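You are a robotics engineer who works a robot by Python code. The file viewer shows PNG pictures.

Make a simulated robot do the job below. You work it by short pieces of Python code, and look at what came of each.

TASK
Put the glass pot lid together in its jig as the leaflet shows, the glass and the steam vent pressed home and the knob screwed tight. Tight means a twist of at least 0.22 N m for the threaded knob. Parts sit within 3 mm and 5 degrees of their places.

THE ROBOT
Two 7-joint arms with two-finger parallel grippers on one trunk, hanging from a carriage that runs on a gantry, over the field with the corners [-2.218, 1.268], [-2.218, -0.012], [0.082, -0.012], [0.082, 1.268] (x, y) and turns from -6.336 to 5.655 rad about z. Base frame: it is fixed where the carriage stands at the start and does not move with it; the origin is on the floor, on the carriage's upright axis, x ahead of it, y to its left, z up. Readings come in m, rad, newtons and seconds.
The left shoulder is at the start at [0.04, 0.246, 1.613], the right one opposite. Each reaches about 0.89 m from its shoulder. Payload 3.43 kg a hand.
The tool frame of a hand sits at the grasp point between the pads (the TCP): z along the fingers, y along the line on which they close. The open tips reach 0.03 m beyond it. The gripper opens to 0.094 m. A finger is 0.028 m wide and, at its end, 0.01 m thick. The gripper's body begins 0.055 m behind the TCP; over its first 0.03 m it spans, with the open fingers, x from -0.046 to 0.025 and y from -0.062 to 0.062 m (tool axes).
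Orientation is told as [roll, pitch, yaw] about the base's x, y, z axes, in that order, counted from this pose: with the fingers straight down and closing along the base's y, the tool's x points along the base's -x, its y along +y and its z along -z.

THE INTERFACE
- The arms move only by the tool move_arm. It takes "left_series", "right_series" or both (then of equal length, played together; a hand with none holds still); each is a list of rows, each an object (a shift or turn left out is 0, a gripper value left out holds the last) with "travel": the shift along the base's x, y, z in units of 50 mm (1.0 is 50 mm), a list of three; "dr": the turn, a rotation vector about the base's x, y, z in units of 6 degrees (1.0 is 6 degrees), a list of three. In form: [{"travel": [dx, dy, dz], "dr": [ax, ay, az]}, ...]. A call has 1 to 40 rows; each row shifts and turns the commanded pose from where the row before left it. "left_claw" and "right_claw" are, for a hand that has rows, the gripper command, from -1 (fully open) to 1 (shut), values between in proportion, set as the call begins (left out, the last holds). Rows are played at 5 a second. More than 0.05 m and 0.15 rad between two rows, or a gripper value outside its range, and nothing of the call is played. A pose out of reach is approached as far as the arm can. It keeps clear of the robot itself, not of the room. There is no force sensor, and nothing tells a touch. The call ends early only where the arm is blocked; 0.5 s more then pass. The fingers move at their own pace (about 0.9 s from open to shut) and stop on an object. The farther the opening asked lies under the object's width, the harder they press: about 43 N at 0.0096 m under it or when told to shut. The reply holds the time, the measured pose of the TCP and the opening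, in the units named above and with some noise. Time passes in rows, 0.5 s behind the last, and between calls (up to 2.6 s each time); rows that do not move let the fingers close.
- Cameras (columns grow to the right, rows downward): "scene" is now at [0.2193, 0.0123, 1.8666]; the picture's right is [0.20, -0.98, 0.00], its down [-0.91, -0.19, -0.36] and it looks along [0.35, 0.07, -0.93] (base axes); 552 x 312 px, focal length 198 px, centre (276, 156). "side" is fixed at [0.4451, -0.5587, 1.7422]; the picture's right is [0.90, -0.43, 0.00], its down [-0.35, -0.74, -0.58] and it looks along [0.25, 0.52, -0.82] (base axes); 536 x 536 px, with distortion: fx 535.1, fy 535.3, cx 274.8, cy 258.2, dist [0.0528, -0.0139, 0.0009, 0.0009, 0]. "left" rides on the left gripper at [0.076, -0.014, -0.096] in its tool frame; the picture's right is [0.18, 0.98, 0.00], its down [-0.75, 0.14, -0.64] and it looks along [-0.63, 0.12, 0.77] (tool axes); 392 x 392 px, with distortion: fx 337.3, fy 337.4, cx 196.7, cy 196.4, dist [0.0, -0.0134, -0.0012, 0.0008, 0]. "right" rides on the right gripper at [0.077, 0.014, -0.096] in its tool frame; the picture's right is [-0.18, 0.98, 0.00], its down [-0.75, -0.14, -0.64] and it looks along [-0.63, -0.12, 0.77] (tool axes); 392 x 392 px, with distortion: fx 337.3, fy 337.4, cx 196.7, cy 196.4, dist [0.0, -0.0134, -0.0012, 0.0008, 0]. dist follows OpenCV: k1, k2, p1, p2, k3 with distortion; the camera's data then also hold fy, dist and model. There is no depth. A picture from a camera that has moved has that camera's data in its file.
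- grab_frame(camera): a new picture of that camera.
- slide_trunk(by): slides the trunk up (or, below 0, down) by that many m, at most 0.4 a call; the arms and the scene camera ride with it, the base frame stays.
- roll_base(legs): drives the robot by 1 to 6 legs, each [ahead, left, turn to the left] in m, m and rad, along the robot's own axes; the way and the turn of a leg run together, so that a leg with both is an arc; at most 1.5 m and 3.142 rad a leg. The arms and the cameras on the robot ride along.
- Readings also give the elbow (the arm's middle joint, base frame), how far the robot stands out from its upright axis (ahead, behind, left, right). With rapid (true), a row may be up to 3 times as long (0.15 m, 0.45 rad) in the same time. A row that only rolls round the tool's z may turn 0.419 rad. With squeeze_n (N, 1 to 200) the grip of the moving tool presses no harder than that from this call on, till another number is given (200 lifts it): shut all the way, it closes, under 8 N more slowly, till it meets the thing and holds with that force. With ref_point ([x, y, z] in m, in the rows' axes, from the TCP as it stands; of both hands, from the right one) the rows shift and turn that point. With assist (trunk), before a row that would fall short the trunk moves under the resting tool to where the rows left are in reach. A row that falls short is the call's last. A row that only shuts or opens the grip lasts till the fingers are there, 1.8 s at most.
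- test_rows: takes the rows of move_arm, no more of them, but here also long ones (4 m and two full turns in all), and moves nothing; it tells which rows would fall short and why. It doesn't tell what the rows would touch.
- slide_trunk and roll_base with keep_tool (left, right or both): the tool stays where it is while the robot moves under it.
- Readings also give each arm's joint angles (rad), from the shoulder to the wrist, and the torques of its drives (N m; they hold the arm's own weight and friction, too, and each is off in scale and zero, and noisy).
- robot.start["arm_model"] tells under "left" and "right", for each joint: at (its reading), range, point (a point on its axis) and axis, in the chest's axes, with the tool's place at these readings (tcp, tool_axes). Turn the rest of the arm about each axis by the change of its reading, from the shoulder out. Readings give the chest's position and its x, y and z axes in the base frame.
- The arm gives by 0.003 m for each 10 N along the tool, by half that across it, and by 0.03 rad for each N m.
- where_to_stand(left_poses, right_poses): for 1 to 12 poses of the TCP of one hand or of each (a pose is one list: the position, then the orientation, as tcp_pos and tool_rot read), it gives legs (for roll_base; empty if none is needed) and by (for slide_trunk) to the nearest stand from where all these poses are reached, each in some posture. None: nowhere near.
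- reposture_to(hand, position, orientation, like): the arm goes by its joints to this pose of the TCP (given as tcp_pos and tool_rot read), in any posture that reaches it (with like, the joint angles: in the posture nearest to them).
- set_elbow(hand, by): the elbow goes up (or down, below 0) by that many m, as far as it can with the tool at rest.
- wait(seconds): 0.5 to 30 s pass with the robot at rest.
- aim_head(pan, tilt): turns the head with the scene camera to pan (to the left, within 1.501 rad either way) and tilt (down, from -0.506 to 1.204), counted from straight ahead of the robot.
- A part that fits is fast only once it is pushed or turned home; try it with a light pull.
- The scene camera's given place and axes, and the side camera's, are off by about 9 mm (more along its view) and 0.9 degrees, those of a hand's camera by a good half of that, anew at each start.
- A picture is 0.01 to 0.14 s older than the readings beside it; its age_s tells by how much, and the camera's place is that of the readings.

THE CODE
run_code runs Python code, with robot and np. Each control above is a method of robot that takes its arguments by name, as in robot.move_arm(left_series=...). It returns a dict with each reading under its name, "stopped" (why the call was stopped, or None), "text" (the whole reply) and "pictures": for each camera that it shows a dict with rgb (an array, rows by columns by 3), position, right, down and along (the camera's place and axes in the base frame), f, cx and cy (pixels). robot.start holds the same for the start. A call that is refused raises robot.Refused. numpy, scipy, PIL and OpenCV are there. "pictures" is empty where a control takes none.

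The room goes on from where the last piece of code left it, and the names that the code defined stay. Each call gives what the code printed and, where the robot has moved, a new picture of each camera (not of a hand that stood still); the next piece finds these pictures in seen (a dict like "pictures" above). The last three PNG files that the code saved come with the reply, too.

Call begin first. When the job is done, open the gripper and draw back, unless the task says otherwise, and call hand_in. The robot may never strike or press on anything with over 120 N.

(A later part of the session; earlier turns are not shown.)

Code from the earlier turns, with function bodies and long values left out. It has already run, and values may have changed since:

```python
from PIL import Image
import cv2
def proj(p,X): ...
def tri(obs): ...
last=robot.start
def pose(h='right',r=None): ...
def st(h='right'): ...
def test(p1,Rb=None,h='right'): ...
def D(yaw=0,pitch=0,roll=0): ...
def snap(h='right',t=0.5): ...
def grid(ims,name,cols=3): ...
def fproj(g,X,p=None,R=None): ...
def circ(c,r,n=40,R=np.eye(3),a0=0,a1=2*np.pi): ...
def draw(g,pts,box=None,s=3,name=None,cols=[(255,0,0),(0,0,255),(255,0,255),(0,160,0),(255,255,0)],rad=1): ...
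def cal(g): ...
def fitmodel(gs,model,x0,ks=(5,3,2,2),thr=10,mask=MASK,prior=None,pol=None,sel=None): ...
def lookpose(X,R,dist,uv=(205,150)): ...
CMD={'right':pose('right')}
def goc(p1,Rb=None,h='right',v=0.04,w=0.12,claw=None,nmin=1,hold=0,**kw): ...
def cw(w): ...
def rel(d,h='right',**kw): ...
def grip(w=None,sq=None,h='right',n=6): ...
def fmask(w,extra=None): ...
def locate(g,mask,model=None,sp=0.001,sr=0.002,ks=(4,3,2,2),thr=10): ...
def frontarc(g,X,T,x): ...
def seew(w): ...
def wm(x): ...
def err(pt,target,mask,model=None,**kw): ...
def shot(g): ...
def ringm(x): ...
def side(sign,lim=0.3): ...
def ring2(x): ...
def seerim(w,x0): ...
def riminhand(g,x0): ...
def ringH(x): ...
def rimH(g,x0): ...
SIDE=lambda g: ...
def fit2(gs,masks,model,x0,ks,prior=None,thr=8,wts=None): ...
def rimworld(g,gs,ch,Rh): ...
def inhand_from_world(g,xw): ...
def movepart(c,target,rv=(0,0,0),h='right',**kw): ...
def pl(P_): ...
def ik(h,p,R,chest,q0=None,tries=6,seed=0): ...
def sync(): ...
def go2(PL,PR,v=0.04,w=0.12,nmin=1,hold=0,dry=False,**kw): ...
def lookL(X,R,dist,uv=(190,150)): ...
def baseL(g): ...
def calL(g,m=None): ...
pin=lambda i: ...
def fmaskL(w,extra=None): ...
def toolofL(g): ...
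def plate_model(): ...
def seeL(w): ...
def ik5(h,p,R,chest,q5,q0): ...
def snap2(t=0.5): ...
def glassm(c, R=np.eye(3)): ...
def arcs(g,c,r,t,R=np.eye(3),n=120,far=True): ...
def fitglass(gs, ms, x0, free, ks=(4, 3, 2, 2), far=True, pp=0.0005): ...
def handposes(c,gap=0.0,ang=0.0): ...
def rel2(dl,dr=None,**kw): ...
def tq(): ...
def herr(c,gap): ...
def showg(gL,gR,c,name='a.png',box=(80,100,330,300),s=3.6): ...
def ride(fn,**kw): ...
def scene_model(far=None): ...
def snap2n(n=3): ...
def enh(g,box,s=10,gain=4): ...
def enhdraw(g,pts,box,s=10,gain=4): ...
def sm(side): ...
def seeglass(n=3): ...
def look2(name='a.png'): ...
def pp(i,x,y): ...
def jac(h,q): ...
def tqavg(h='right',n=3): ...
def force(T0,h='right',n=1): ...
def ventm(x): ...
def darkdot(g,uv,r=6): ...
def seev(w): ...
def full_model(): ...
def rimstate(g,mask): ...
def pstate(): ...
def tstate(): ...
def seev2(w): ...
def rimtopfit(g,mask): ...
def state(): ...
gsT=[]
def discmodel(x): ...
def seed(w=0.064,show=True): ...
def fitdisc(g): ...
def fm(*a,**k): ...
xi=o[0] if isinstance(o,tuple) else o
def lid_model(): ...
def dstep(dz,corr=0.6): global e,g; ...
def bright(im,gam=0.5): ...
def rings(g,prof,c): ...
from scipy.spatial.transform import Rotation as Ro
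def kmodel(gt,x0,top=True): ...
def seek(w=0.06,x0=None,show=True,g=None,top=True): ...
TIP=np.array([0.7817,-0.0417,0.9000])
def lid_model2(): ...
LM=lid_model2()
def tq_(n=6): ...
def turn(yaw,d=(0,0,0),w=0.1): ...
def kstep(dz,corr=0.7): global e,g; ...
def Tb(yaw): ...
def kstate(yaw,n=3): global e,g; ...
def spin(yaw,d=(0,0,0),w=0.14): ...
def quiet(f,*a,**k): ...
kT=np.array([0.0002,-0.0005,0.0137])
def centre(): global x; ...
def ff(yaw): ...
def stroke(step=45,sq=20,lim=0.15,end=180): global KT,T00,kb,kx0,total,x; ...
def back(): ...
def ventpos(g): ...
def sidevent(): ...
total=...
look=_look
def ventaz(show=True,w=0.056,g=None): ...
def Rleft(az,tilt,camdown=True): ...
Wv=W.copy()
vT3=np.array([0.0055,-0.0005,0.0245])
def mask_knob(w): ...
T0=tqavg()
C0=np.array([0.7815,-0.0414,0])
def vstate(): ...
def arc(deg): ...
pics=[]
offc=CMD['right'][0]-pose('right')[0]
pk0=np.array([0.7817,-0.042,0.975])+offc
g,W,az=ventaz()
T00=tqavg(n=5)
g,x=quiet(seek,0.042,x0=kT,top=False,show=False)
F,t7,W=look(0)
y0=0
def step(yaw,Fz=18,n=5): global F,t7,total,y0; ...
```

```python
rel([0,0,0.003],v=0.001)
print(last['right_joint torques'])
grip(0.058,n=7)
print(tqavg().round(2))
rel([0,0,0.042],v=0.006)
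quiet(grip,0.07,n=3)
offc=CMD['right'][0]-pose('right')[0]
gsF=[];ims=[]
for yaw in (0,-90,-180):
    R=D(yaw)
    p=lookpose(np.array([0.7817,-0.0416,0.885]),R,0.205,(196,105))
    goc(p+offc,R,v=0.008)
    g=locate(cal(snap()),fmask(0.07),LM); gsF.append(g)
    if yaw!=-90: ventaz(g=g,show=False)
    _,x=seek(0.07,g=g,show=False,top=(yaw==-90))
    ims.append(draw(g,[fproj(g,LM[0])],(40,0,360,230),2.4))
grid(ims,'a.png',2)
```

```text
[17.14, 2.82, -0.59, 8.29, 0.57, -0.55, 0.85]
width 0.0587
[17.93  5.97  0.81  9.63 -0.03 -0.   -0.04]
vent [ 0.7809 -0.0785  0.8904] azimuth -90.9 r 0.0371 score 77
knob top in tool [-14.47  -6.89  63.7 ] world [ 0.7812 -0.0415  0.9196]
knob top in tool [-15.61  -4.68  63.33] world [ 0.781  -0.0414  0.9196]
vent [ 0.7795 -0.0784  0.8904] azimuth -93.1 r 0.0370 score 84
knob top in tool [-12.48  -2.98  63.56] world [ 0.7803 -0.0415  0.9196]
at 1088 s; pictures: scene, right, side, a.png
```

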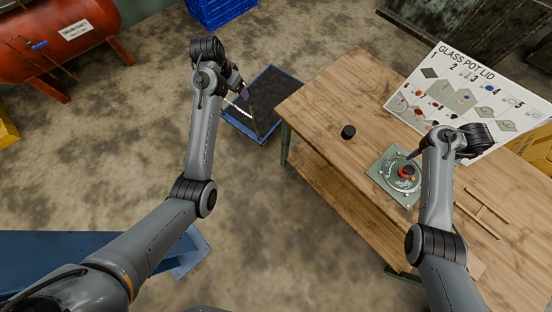

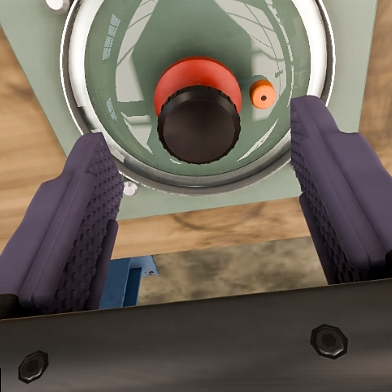

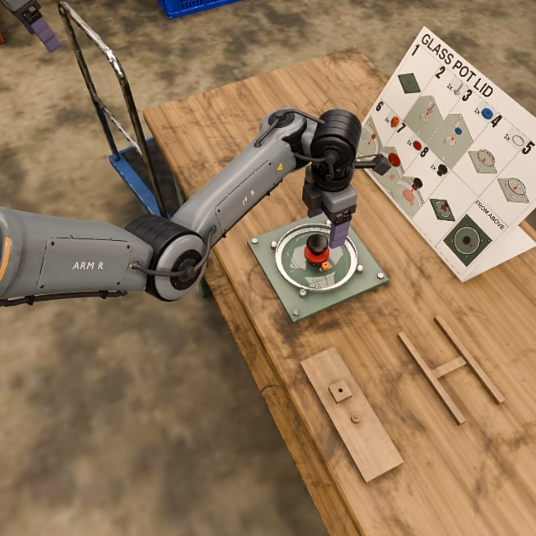

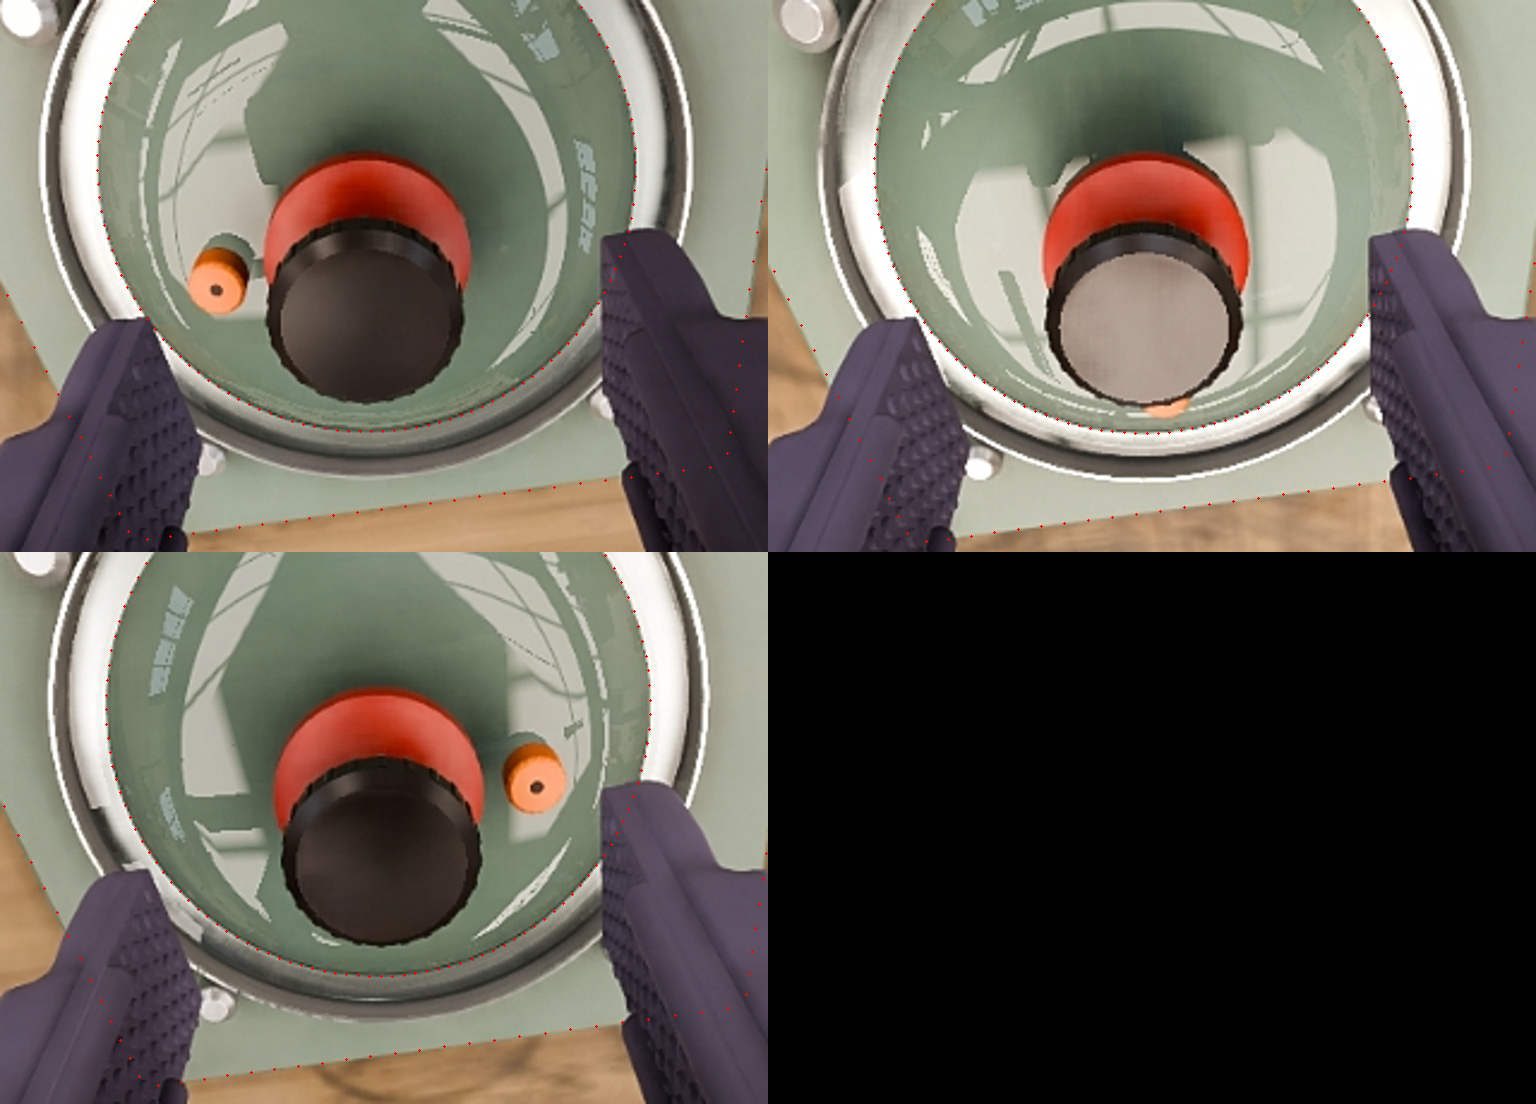

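```python
# views located on the plate alone, so that the rim can be checked against it
PM=plate_model(); keep=np.linalg.norm(PM[0][:,:2]-TIP[:2],axis=1)>0.04; PM=(PM[0][keep],PM[1][keep])
offc=CMD['right'][0]-pose('right')[0]
gsG=[]
for yaw in (-150,-100,-50,0):
    R=D(yaw)
    p=lookpose(np.array([0.7817,-0.0416,0.875]),R,0.27,(200,125))
    goc(p+offc,R,v=0.01)
    gsG.append(locate(cal(snap()),fmask(0.07),PM))
def tiltfit(G,c,r,ks=(3,2,2),masks=None):
    m=lambda x: circ(x[:3],r,96,Ro.from_rotvec([x[3],x[4],0]).as_matrix())
    x=fitmodel(G,m,np.r_[c,0,0],ks=ks,mask=fmask(0.07))[0]
    return x[:3].round(4),np.degrees(x[3:]).round(1)
print('rim now',tiltfit(gsG,xi[:3],xi[3]),'before',tiltfit(gsT,xi[:3],xi[3]))
print('knob top',tiltfit(gsG,np.array([0.781,-0.0415,0.9196]),0.018))
obs=[]
for g in (gsG[0],gsG[3],gsF[0],gsF[2]):
    _,W,az=ventaz(g=g,show=False); obs.append((g,*np.ravel(proj(g,W))))
try: print('vent top',tri(obs))
except Exception as ex: print(ex)
ims=[draw(g,[fproj(g,circ(xi[:3],xi[3],72)[0]),fproj(g,circ(np.array([0.7815,-0.0414,0.8884]),0.0249,36)[0])],(70,10,330,230),3) for g in gsG]
grid(ims,'a.png',2)
```

```text
rim now (array([ 0.7821, -0.0417,  0.8634]), array([ 0.3, -0. ])) before (array([ 0.7812, -0.0414,  0.8632]), array([ 0.1, -0.1]))
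knob top (array([ 0.7815, -0.0421,  0.9201]), array([-1.5,  2.4]))
vent [ 0.7804 -0.0792  0.8904] azimuth -91.7 r 0.0378 score 31
vent [ 0.7817 -0.0789  0.8904] azimuth -89.7 r 0.0375 score 53
vent [ 0.7809 -0.0785  0.8904] azimuth -90.9 r 0.0371 score 77
vent [ 0.7795 -0.0784  0.8904] azimuth -93.1 r 0.0370 score 84
vent top (array([ 0.7806, -0.0784,  0.8918]), [array([-0.6,  0.4]), array([ 0.1, -0.4]), array([-0.3,  0.7]), array([ 0.3, -0.9])])
at 1099 s; pictures: scene, right, side, a.png
```

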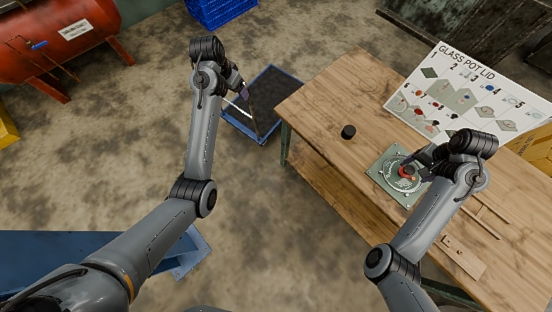

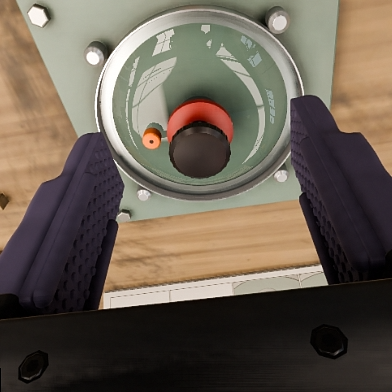

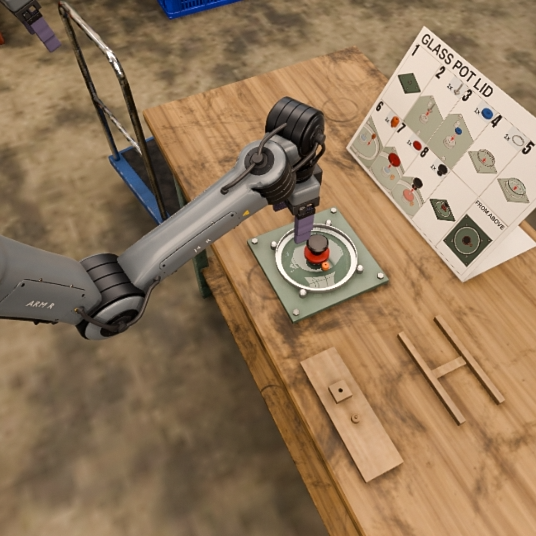

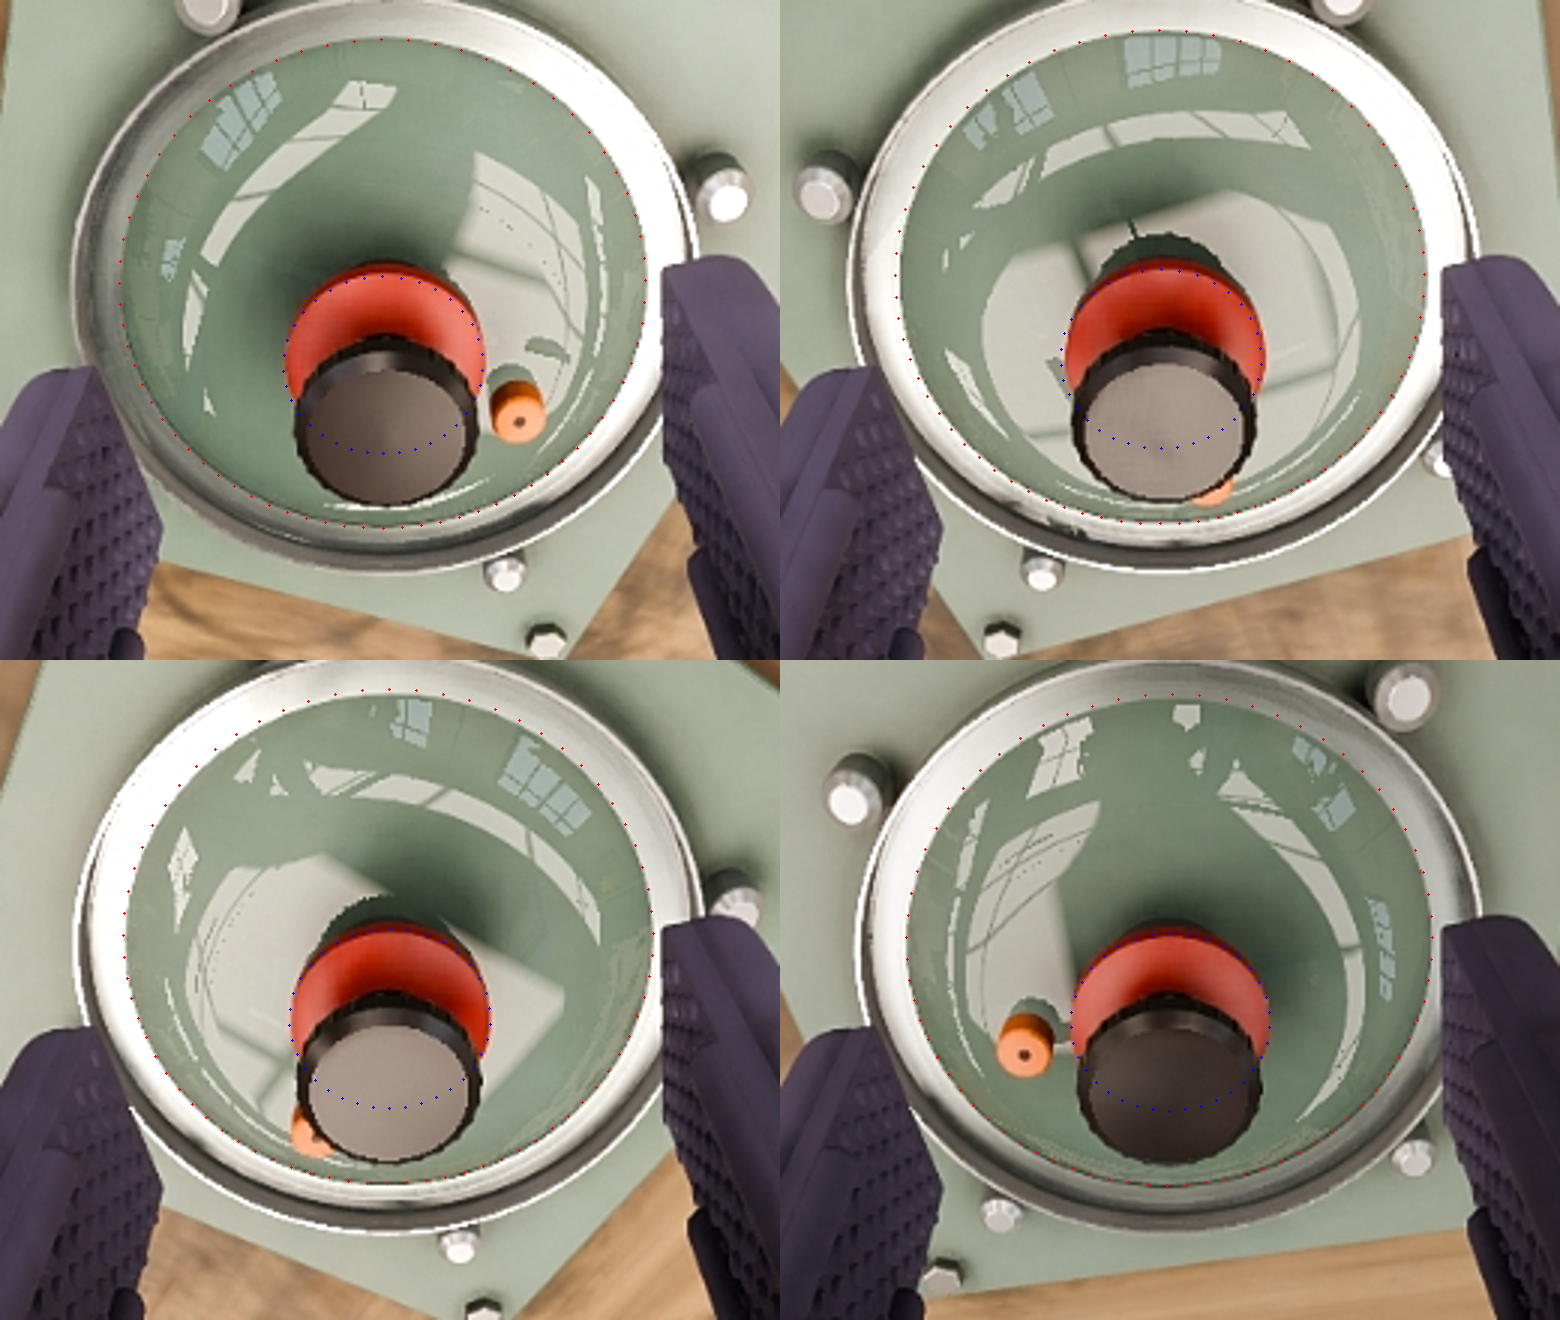

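```python
xi_old=xi.copy(); xi=np.array([0.7821,-0.0417,0.8632,xi_old[3]]); LM=lid_model2()
def venttri(G):
    obs=[]
    for g in G:
        _,W,az=quiet(ventaz,g=g,show=False); obs.append((g,*np.ravel(proj(g,W))))
    return tri(obs)
print('before (3 views)',venttri(gsT))
gsH=[];ims=[]
for yaw in (0,-25,-140,-180):
    R=D(yaw)
    p=lookpose(np.array([0.7817,-0.0416,0.885]),R,0.20,(196,120))
    goc(p+offc,R,v=0.01)
    g=locate(cal(snap()),fmask(0.07),LM); gsH.append(g)
    _,W,az=ventaz(g=g,show=False)
    uv=np.ravel(proj(g,W))
    ims.append(draw(g,[proj(g,circ(W,0.0065,16)[0]),proj(g,circ(W-[0,0,0.0085],0.0065,16)[0])],(int(uv[0])-25,int(uv[1])-32,int(uv[0])+25,int(uv[1])+18),8))
print('now',venttri(gsH))
for g in (gsT[2],gsT[0]):
    _,W,az=quiet(ventaz,g=g,show=False); uv=np.ravel(proj(g,W))
    ims.append(draw(g,[proj(g,circ(W,0.0065,16)[0]),proj(g,circ(W-[0,0,0.0085],0.0065,16)[0])],(int(uv[0])-25,int(uv[1])-32,int(uv[0])+25,int(uv[1])+18),8))
grid(ims,'a.png',3)
```

```text
before (3 views) (array([ 0.7823, -0.0785,  0.8912]), [array([0.1, 0. ]), array([-0. ,  0.1]), array([ 0.2, -0.2])])
vent [ 0.7817 -0.0793  0.8904] azimuth -89.7 r 0.0379 score 63
vent [ 0.7815 -0.0793  0.8904] azimuth -90.0 r 0.0379 score 70
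vent [ 0.7805 -0.0792  0.8904] azimuth -91.4 r 0.0378 score 58
vent [ 0.7807 -0.0788  0.8904] azimuth -91.3 r 0.0374 score 75
now (array([ 0.7811, -0.0788,  0.8914]), [array([ 0.3, -0.1]), array([0. , 0.1]), array([ 0.2, -0. ]), array([0.2, 0.1])])
at 1109 s; pictures: scene, right, side, a.png
```

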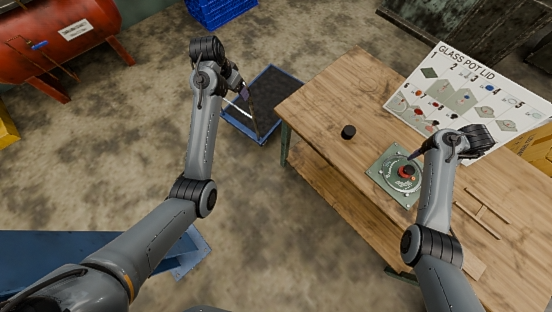

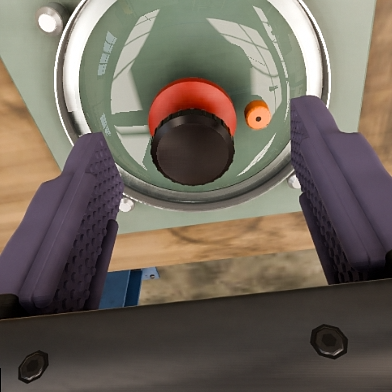

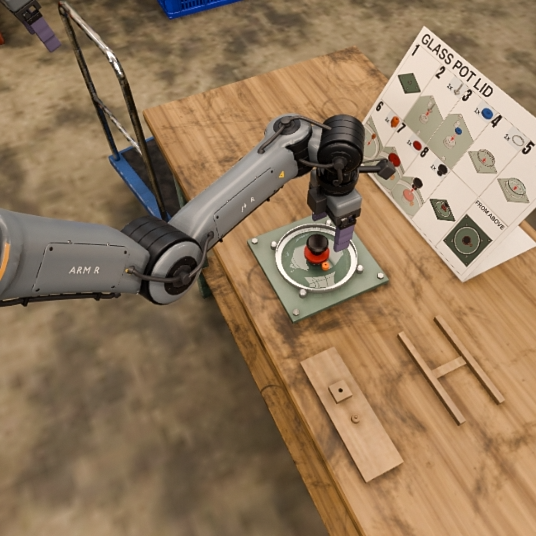

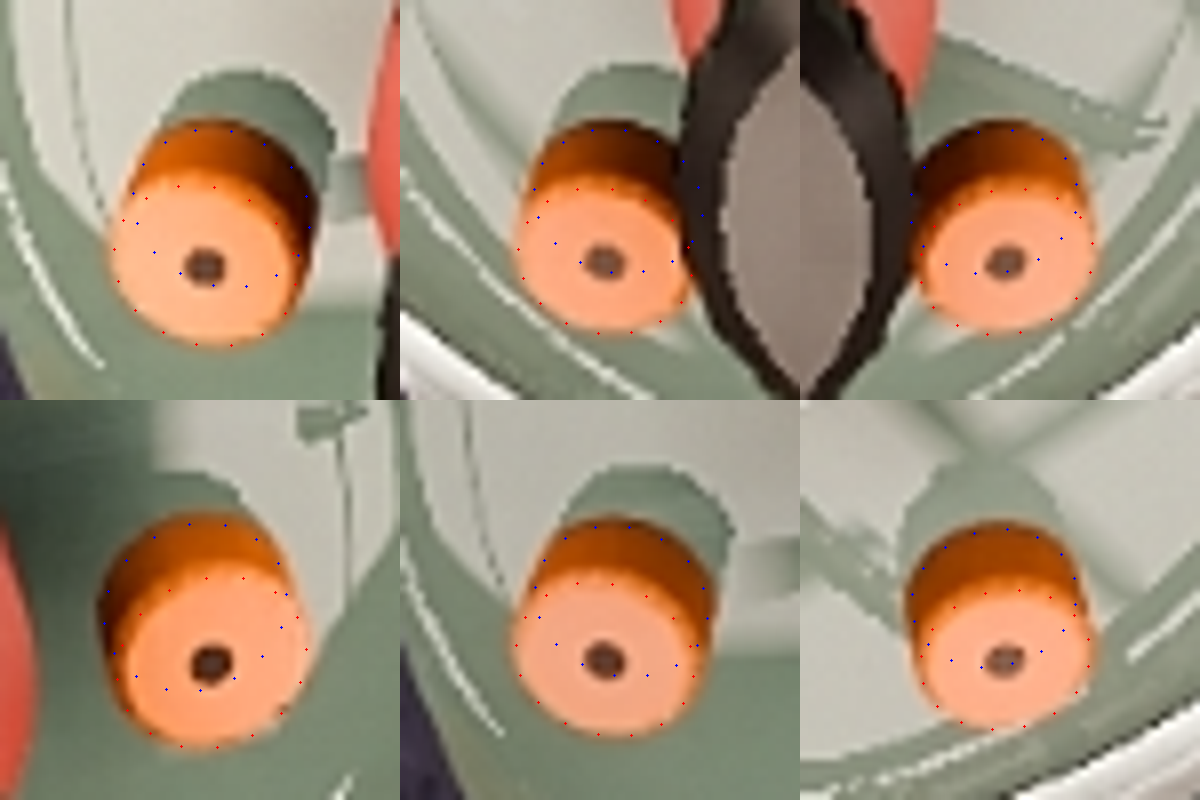

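```python
KT=np.array([0.7816,-0.042,0.9198])
goc(np.array([0.7816,-0.042,0.975])+offc,D(-100),v=0.008,claw=cw(0.056))
goc(CMD['right'][0],D(-20),v=0.008)
quiet(grip,0.056,n=3)
g,x=seek(0.056,top=False,show=False)
rel(D(-20)@(x-kT)+[0,0,0.004],v=0.006)
centre()
T00=tqavg(n=5); print('t7 idle',T00[6].round(3))
quiet(grip,None,35,n=7)
g,x=quiet(seek,0.042,x0=kT,top=False,show=False)
kx0=x.copy(); kb=np.array([x[0],x[1],0.0414+0.5*(x[2]-0.0139)])
rel([0,0,-0.0006],v=0.001)
pics=[]
F,t7,W=look(-20,n=4); print('   vent',sidevent()); pics.append(bright(draw(g,[],(135,85,265,150),5),0.6))
for i in range(1,8):
    yaw=-20-1.5*i
    turn(yaw,w=0.02)
    tf=last['right_joint torques'][6]
    F,t7,W=look(int(round(yaw)),n=3); print('   first',tf,'vent',sidevent()); pics.append(bright(draw(g,[],(135,85,265,150),5),0.6))
    if t7-T00[6]>0.3 or tf>0.45: break
grid(pics,'a.png',2)
```

```text
knob top in tool [ 1.88  0.82 55.28] world [ 0.7824 -0.0422  0.9196]
centred [-0.5  0.2  1. ]
t7 idle -0.018
 yaw  -20 e [ 0.27 -0.46 -7.3 ] top [ 0.782  -0.0422  0.9198] F [ 1.5  0.2 -3. ] t7 -0.010 act yaw -19.1
   vent [325.4  265.17  35.  ]
 yaw  -22 e [ 0.22 -0.38 -7.34] top [ 0.782  -0.0421  0.9197] F [ 2.  -0.5 -4.1] t7 0.190 act yaw -20.4
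   first 0.36 vent [324.92 265.    37.  ]
 yaw  -23 e [ 0.21 -0.43 -7.33] top [ 0.782  -0.0422  0.9197] F [ 1.5 -0.2 -3.2] t7 0.203 act yaw -21.8
   first 0.25 vent [324.61 265.16  38.  ]
 yaw  -24 e [ 0.26 -0.41 -7.32] top [ 0.782  -0.0422  0.9197] F [ 1.5 -1.3 -5.1] t7 0.257 act yaw -22.8
   first 0.43 vent [324.53 265.56  36.  ]
 yaw  -26 e [ 0.28 -0.46 -7.35] top [ 0.782  -0.0422  0.9198] F [ 2.6 -1.1 -5.6] t7 0.510 act yaw -24.0
   first 0.62 vent [324.05 265.68  44.  ]
at 1138 s; pictures: scene, right, side, a.png
```

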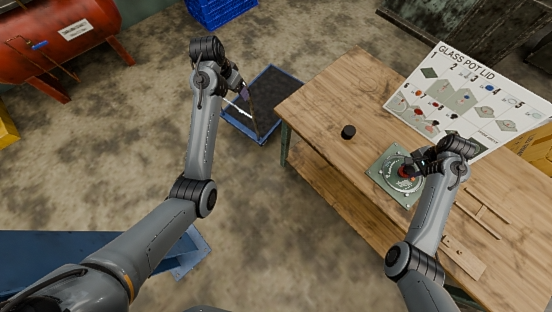

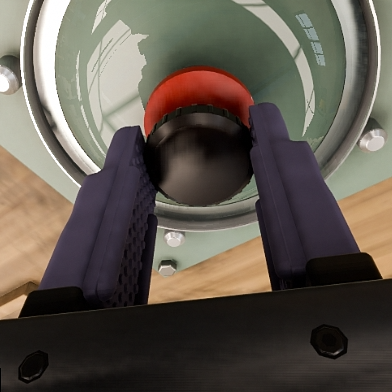

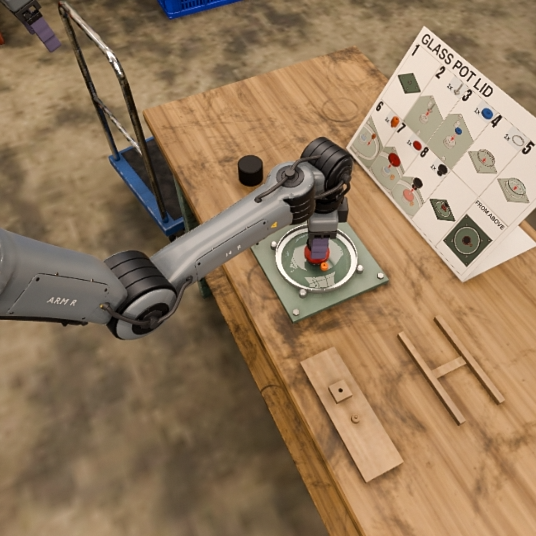

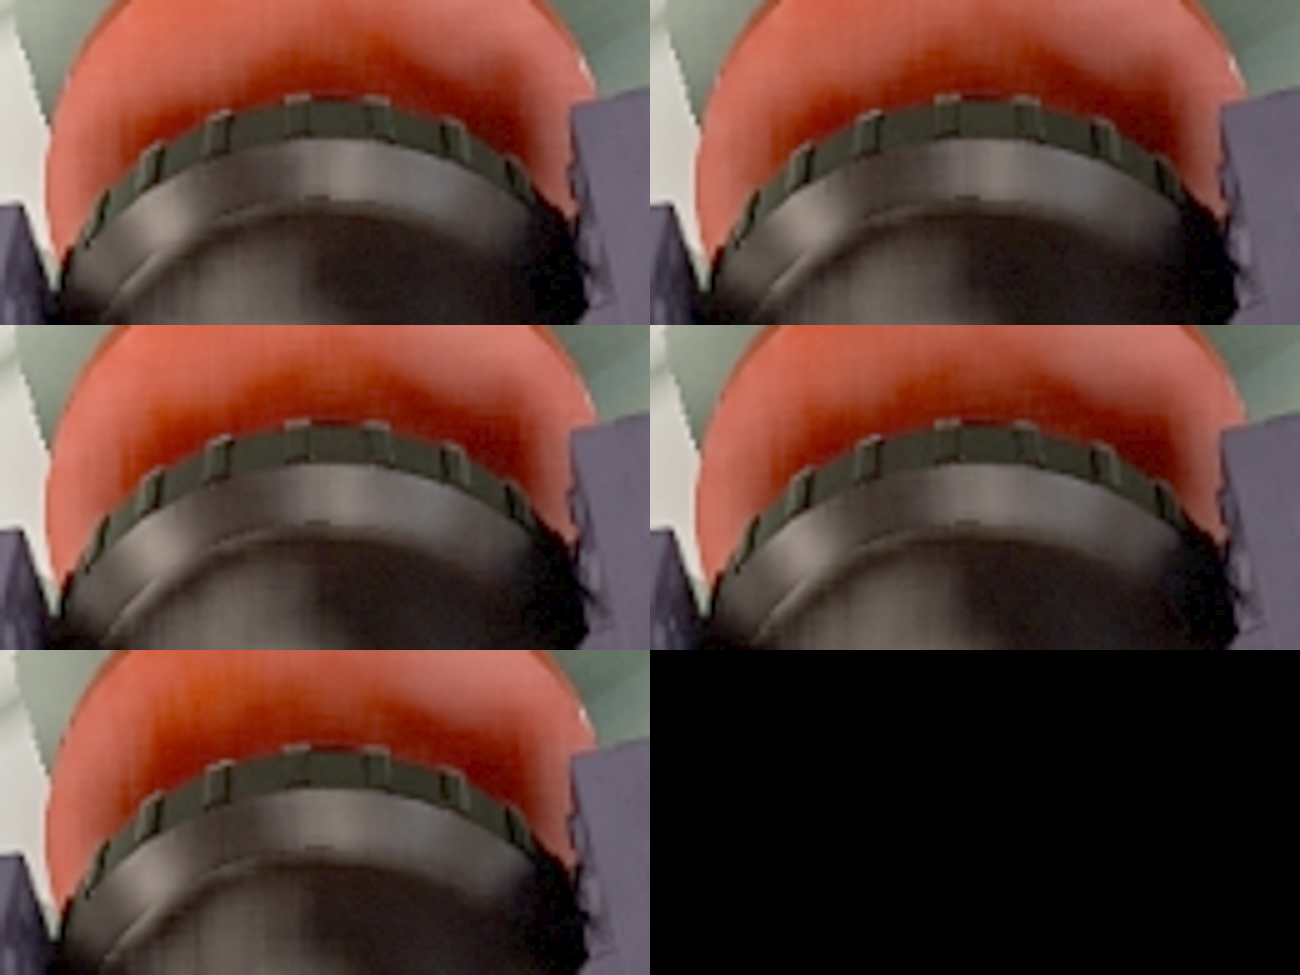

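```python
rel([0,0,0.0008],v=0.001)
grip(0.058,n=7)
rel([0,0,0.045],v=0.006)
quiet(grip,0.07,n=3)
offc=CMD['right'][0]-pose('right')[0]
def survey(yaws=(0,-140,-180)):
    global xi,LM
    G=[]
    for yaw in yaws:
        R=D(yaw)
        p=lookpose(np.array([0.7817,-0.0416,0.885]),R,0.205,(196,115))
        goc(p+offc,R,v=0.01)
        G.append(cal(snap()))
    for it in range(3):
        GL=[locate(g,fmask(0.07),PM if it==0 else LM) for g in G]
        c=fitmodel(GL,lambda x: circ(x[:3],xi[3],96),xi[:3].copy(),ks=(3,2,2),mask=fmask(0.07))[0]
        xi=np.r_[c[:2],0.8632,xi[3]]; LM=lid_model2()
    V=venttri(GL)[0]
    print('rim',c.round(4),'vent',V.round(4),'az %.1f'%np.degrees(np.arctan2(V[1]-c[1],V[0]-c[0])), 'side',sidevent())
    return GL,c,V
GL,c,V=survey()
```

```text
width 0.0581
rim [ 0.782  -0.0416  0.8633] vent [ 0.7813 -0.0787  0.8915] az -91.2 side [325.   265.54  37.  ]
at 1153 s; pictures: scene, right, side
```

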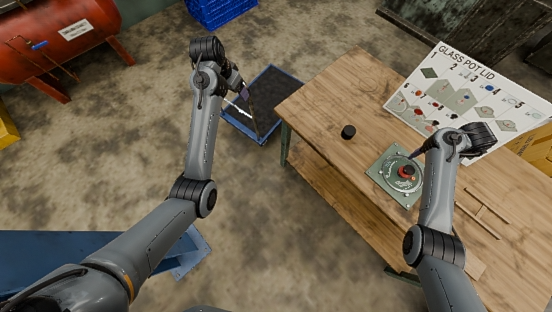

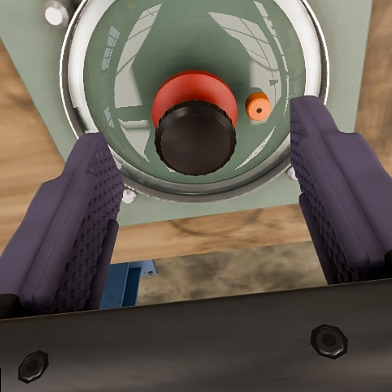

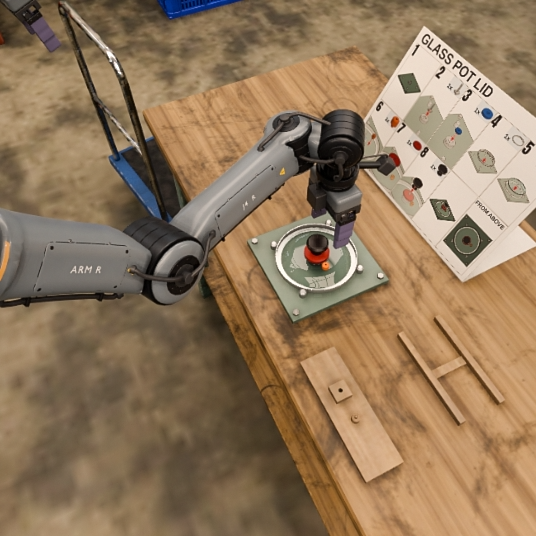

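```python
for g in GL:
    _,x=seek(0.07,g=g,show=False,top=False)
# disc: the visible half of its upper edge
def discfit(G):
    res=[]
    for g in G:
        m=fmask(0.07).copy()
        uv=np.vstack([proj(g,circ(np.array([0.7817,-0.042,z]),r,48)[0]) for z,r in ((0.92,0.022),(0.911,0.024))])
        cv2.fillConvexPoly(m,cv2.convexHull(uv.astype(np.int32)),0)
        x=fitmodel([g],lambda x: circ(np.r_[x,0.8884],0.0249,60),np.array([0.7817,-0.0416]),ks=(3,2,2),mask=m)[0]
        res.append(x)
    return np.array(res)
print('disc',discfit(GL).round(4))
# slanting look from the robot's side
R=D(-90); goc(CMD['right'][0],R,v=0.01)
p=lookpose(np.array([0.7817,-0.0416,0.895]),R,0.235,(200,255)); print(p)
goc(p+offc,R,v=0.01)
g=locate(cal(snap()),fmask(0.07),LM)
uv=np.ravel(proj(g,np.array([0.7817,-0.0416,0.90])))
Image.fromarray(bright(draw(g,[],(int(uv[0])-75,int(uv[1])-65,int(uv[0])+75,int(uv[1])+55),7),0.7)).save('a.png')
```

```text
knob top in tool [-19.15  -7.19  61.07] world [ 0.782  -0.0421  0.9197]
knob top in tool [-19.04  -6.9   62.16] world [ 0.7816 -0.042   0.9195]
knob top in tool [-19.13  -6.09  62.51] world [ 0.7817 -0.0419  0.9197]
disc [[ 0.7823 -0.0417]
 [ 0.7825 -0.0416]
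 [ 0.7825 -0.0417]]
[0.8009 0.0646 0.9591]
at 1159 s; pictures: scene, right, side, a.png
```

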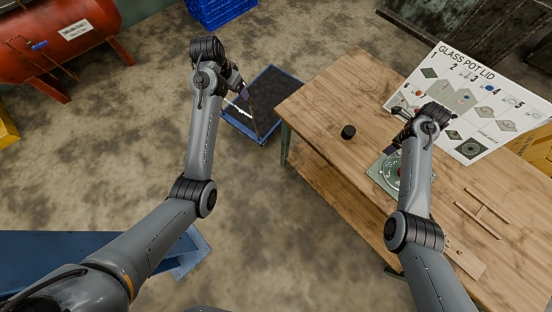

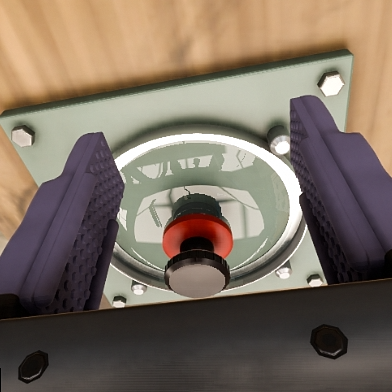

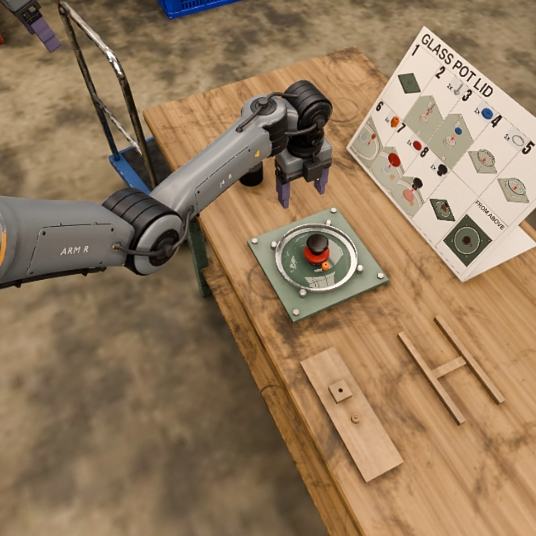

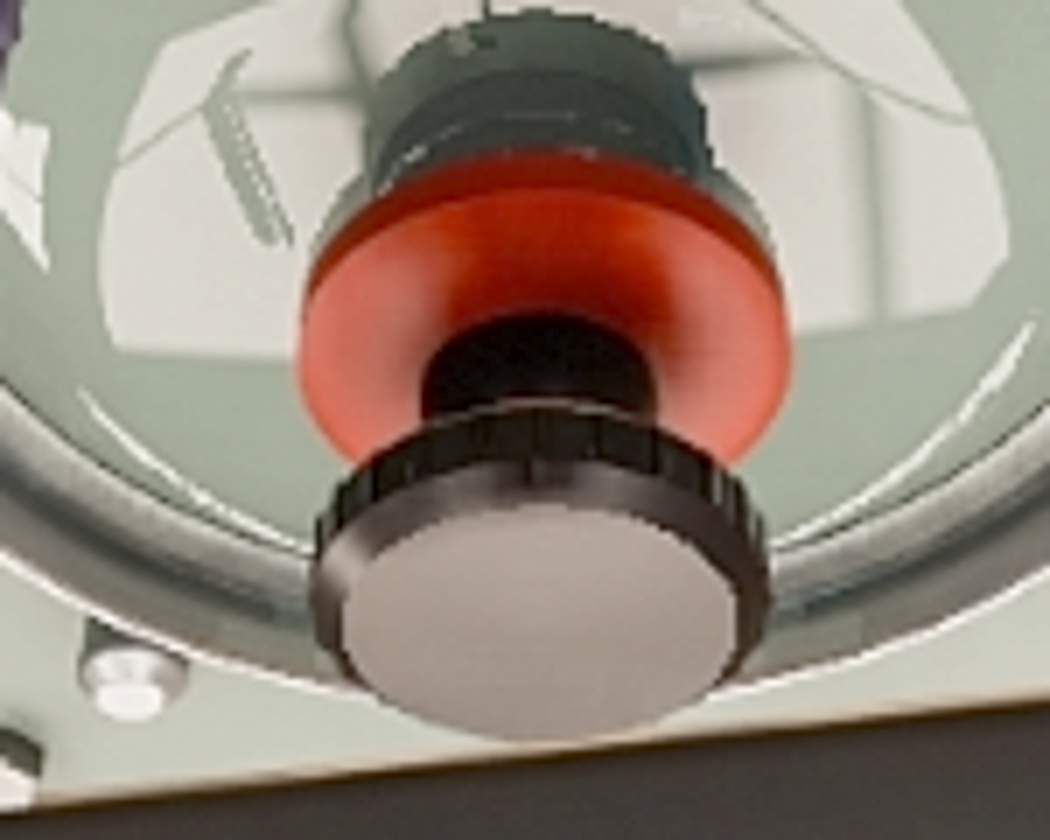

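```python
rel([0,0,0.12],v=0.02,claw=-1.0)
test(np.array([0.58,-0.25,1.10]),D(-60))
goc(np.array([0.58,-0.25,1.10]),D(-60),v=0.025)
robot.wait(seconds=3)
snap(); st('right'); st('left')
s=robot.grab_frame(camera='side')['pictures']['side']['rgb']
s0=robot.start['pictures']['side']['rgb']
a=np.hstack([s0[100:520,190:536],s[100:520,190:536]])
Image.fromarray(a.astype(np.uint8)).resize((a.shape[1]*2,a.shape[0]*2),Image.BICUBIC).save('a.png')
print(sidevent())
```

```text
right hand would fall short: row 2, 3, 4, 5, 6, 7, 8, 9, 10 (row 2: joint 6 at its end (1 is at the shoulder); short by 0.029 m and 0.035 rad; another posture of the arm reaches the last pose; with assist the robot looks for a place from which the rows are in reach)
!! right hand out of reach, approached as far as the arm can: row 3 (row 3: joint 6 at its end (1 is at the shoulder); short by 0.024 m and 0.035 rad)
right t 1165.3 p [0.7759 0.0272 1.0835] rpy [  0.6   0.2 -85.5] w 0.0941 q [0.588, 0.124, 0.213, 1.419, -0.04, -2.007, 1.908] elb [0.4589, -0.1015, 1.1464] chest [0.0828, -0.0068, 1.4076]
left t 1165.3 p [0.4538 0.5727 1.1022] rpy [  0.1 -14.8  15.3] w 0.0705 q [0.613, -0.028, 0.065, 1.438, 0.161, -1.81, -0.55] elb [0.1542, 0.3359, 1.1495] chest [0.0828, -0.0068, 1.4076]
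[324.79 265.65  34.  ]
at 1165 s; pictures: scene, right, side, a.png
```

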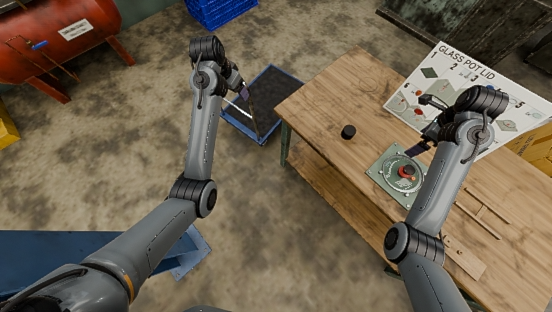

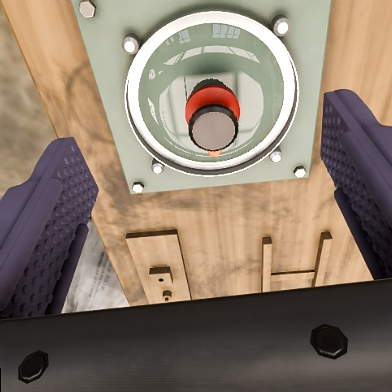

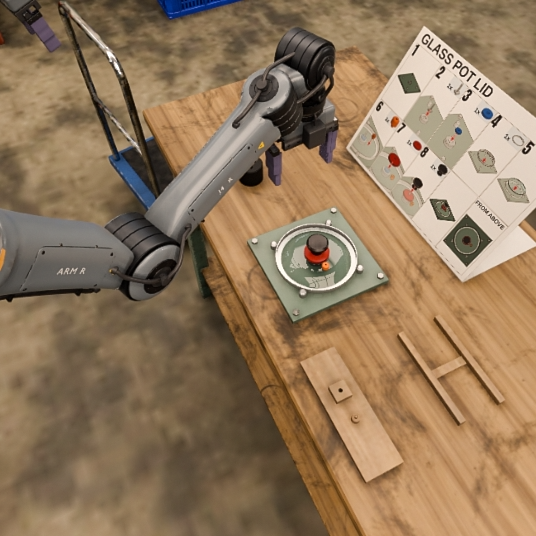

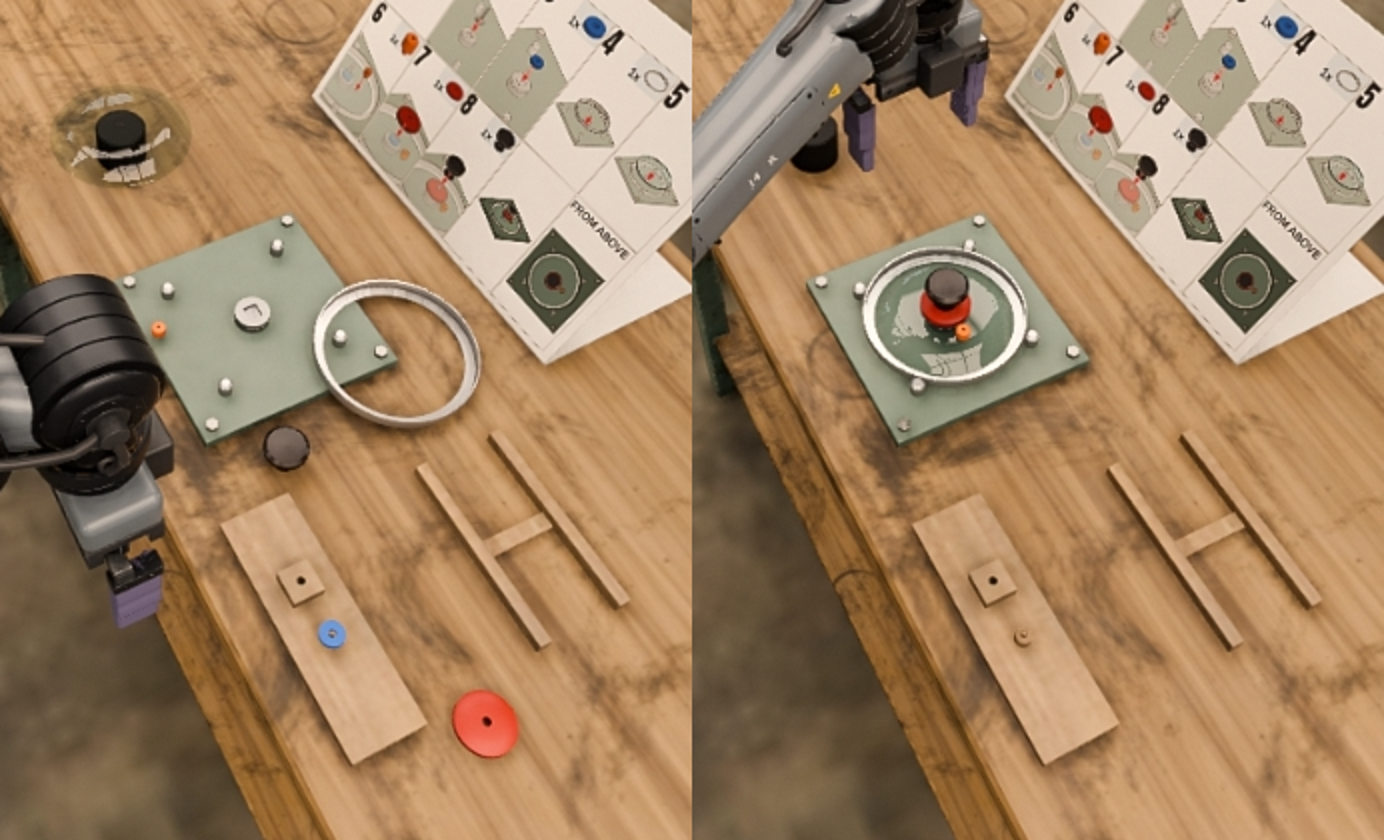

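```python
r=robot.slide_trunk(by=0.18)
print(r['stopped'], r['text'][:400])
robot.wait(seconds=2)
print(sidevent())
s=robot.grab_frame(camera='side')['pictures']['side']['rgb']
Image.fromarray(s[195:335,235:400].astype(np.uint8)).resize((990,840),Image.BICUBIC).save('a.png')
```

```text
None time: 1168.0
left_tcp_pos: [0.4524, 0.5731, 1.2806]
left_tool_rot: [0.002, -0.259, 0.267]
left_grip_width: 0.0705
left_joint angles: [0.614, -0.03, 0.07, 1.44, 0.143, -1.813, -0.539]
left_joint torques: [18.2, 1.16, -0.67, 10.48, -0.14, 0.04, -0.09]
left_elbow: [0.1553, 0.3381, 1.326]
right_tcp_pos: [0.7748, 0.0275, 1.2648]
right_tool_rot: [0.013, 0.003, -1.493]
right_grip_width: 0.0941
right_join
[324.61 266.43  23.  ]
at 1170 s; pictures: scene, right, left, side, a.png
```

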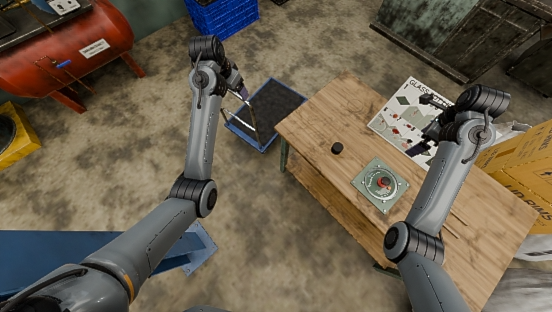

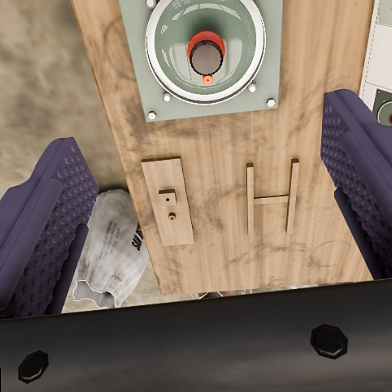

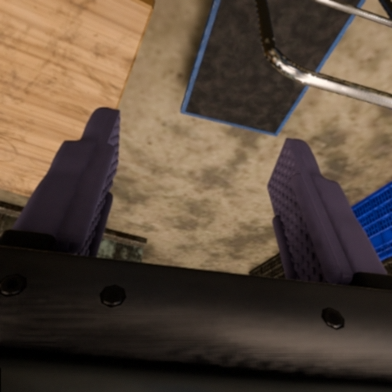

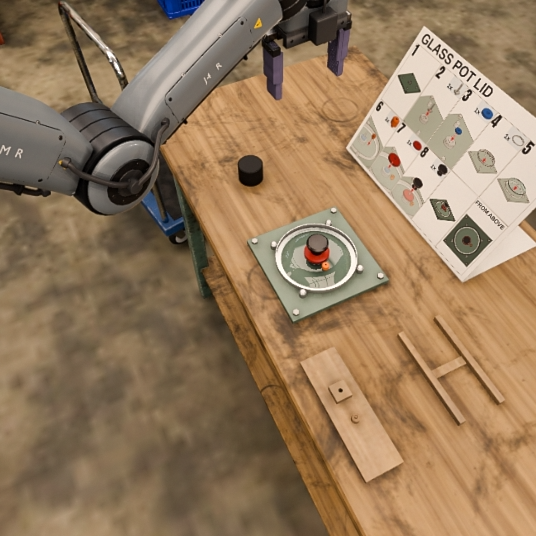

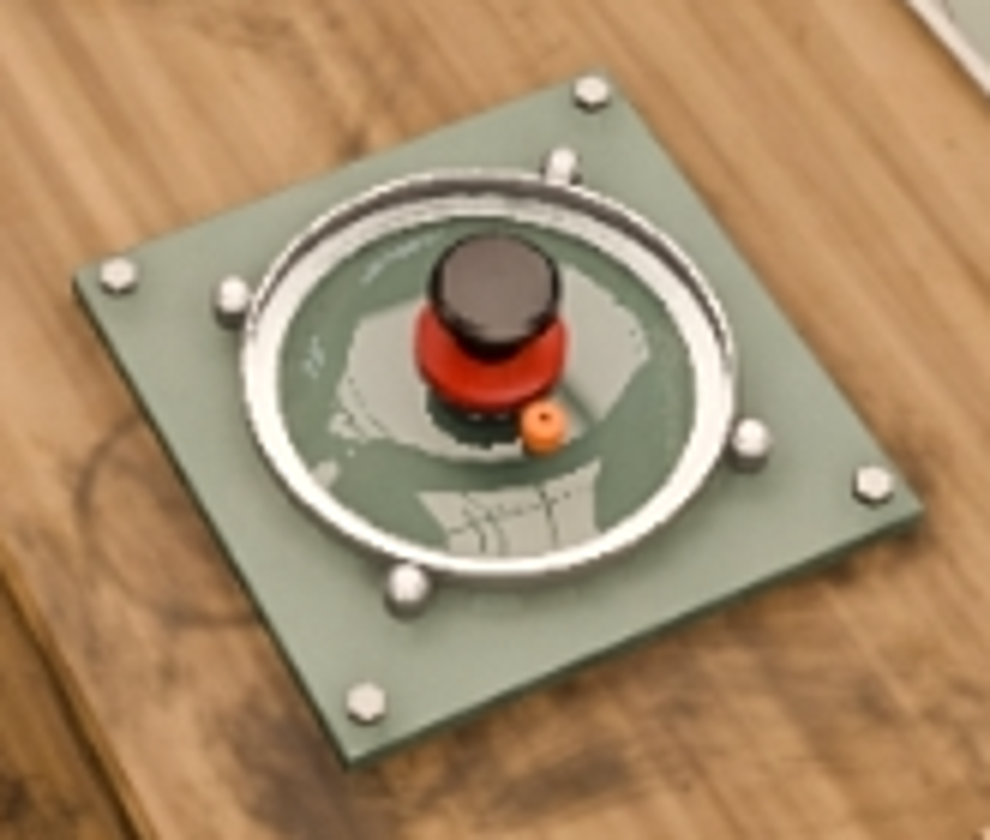

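Request:
hand_in()

```text
Handed in.
```

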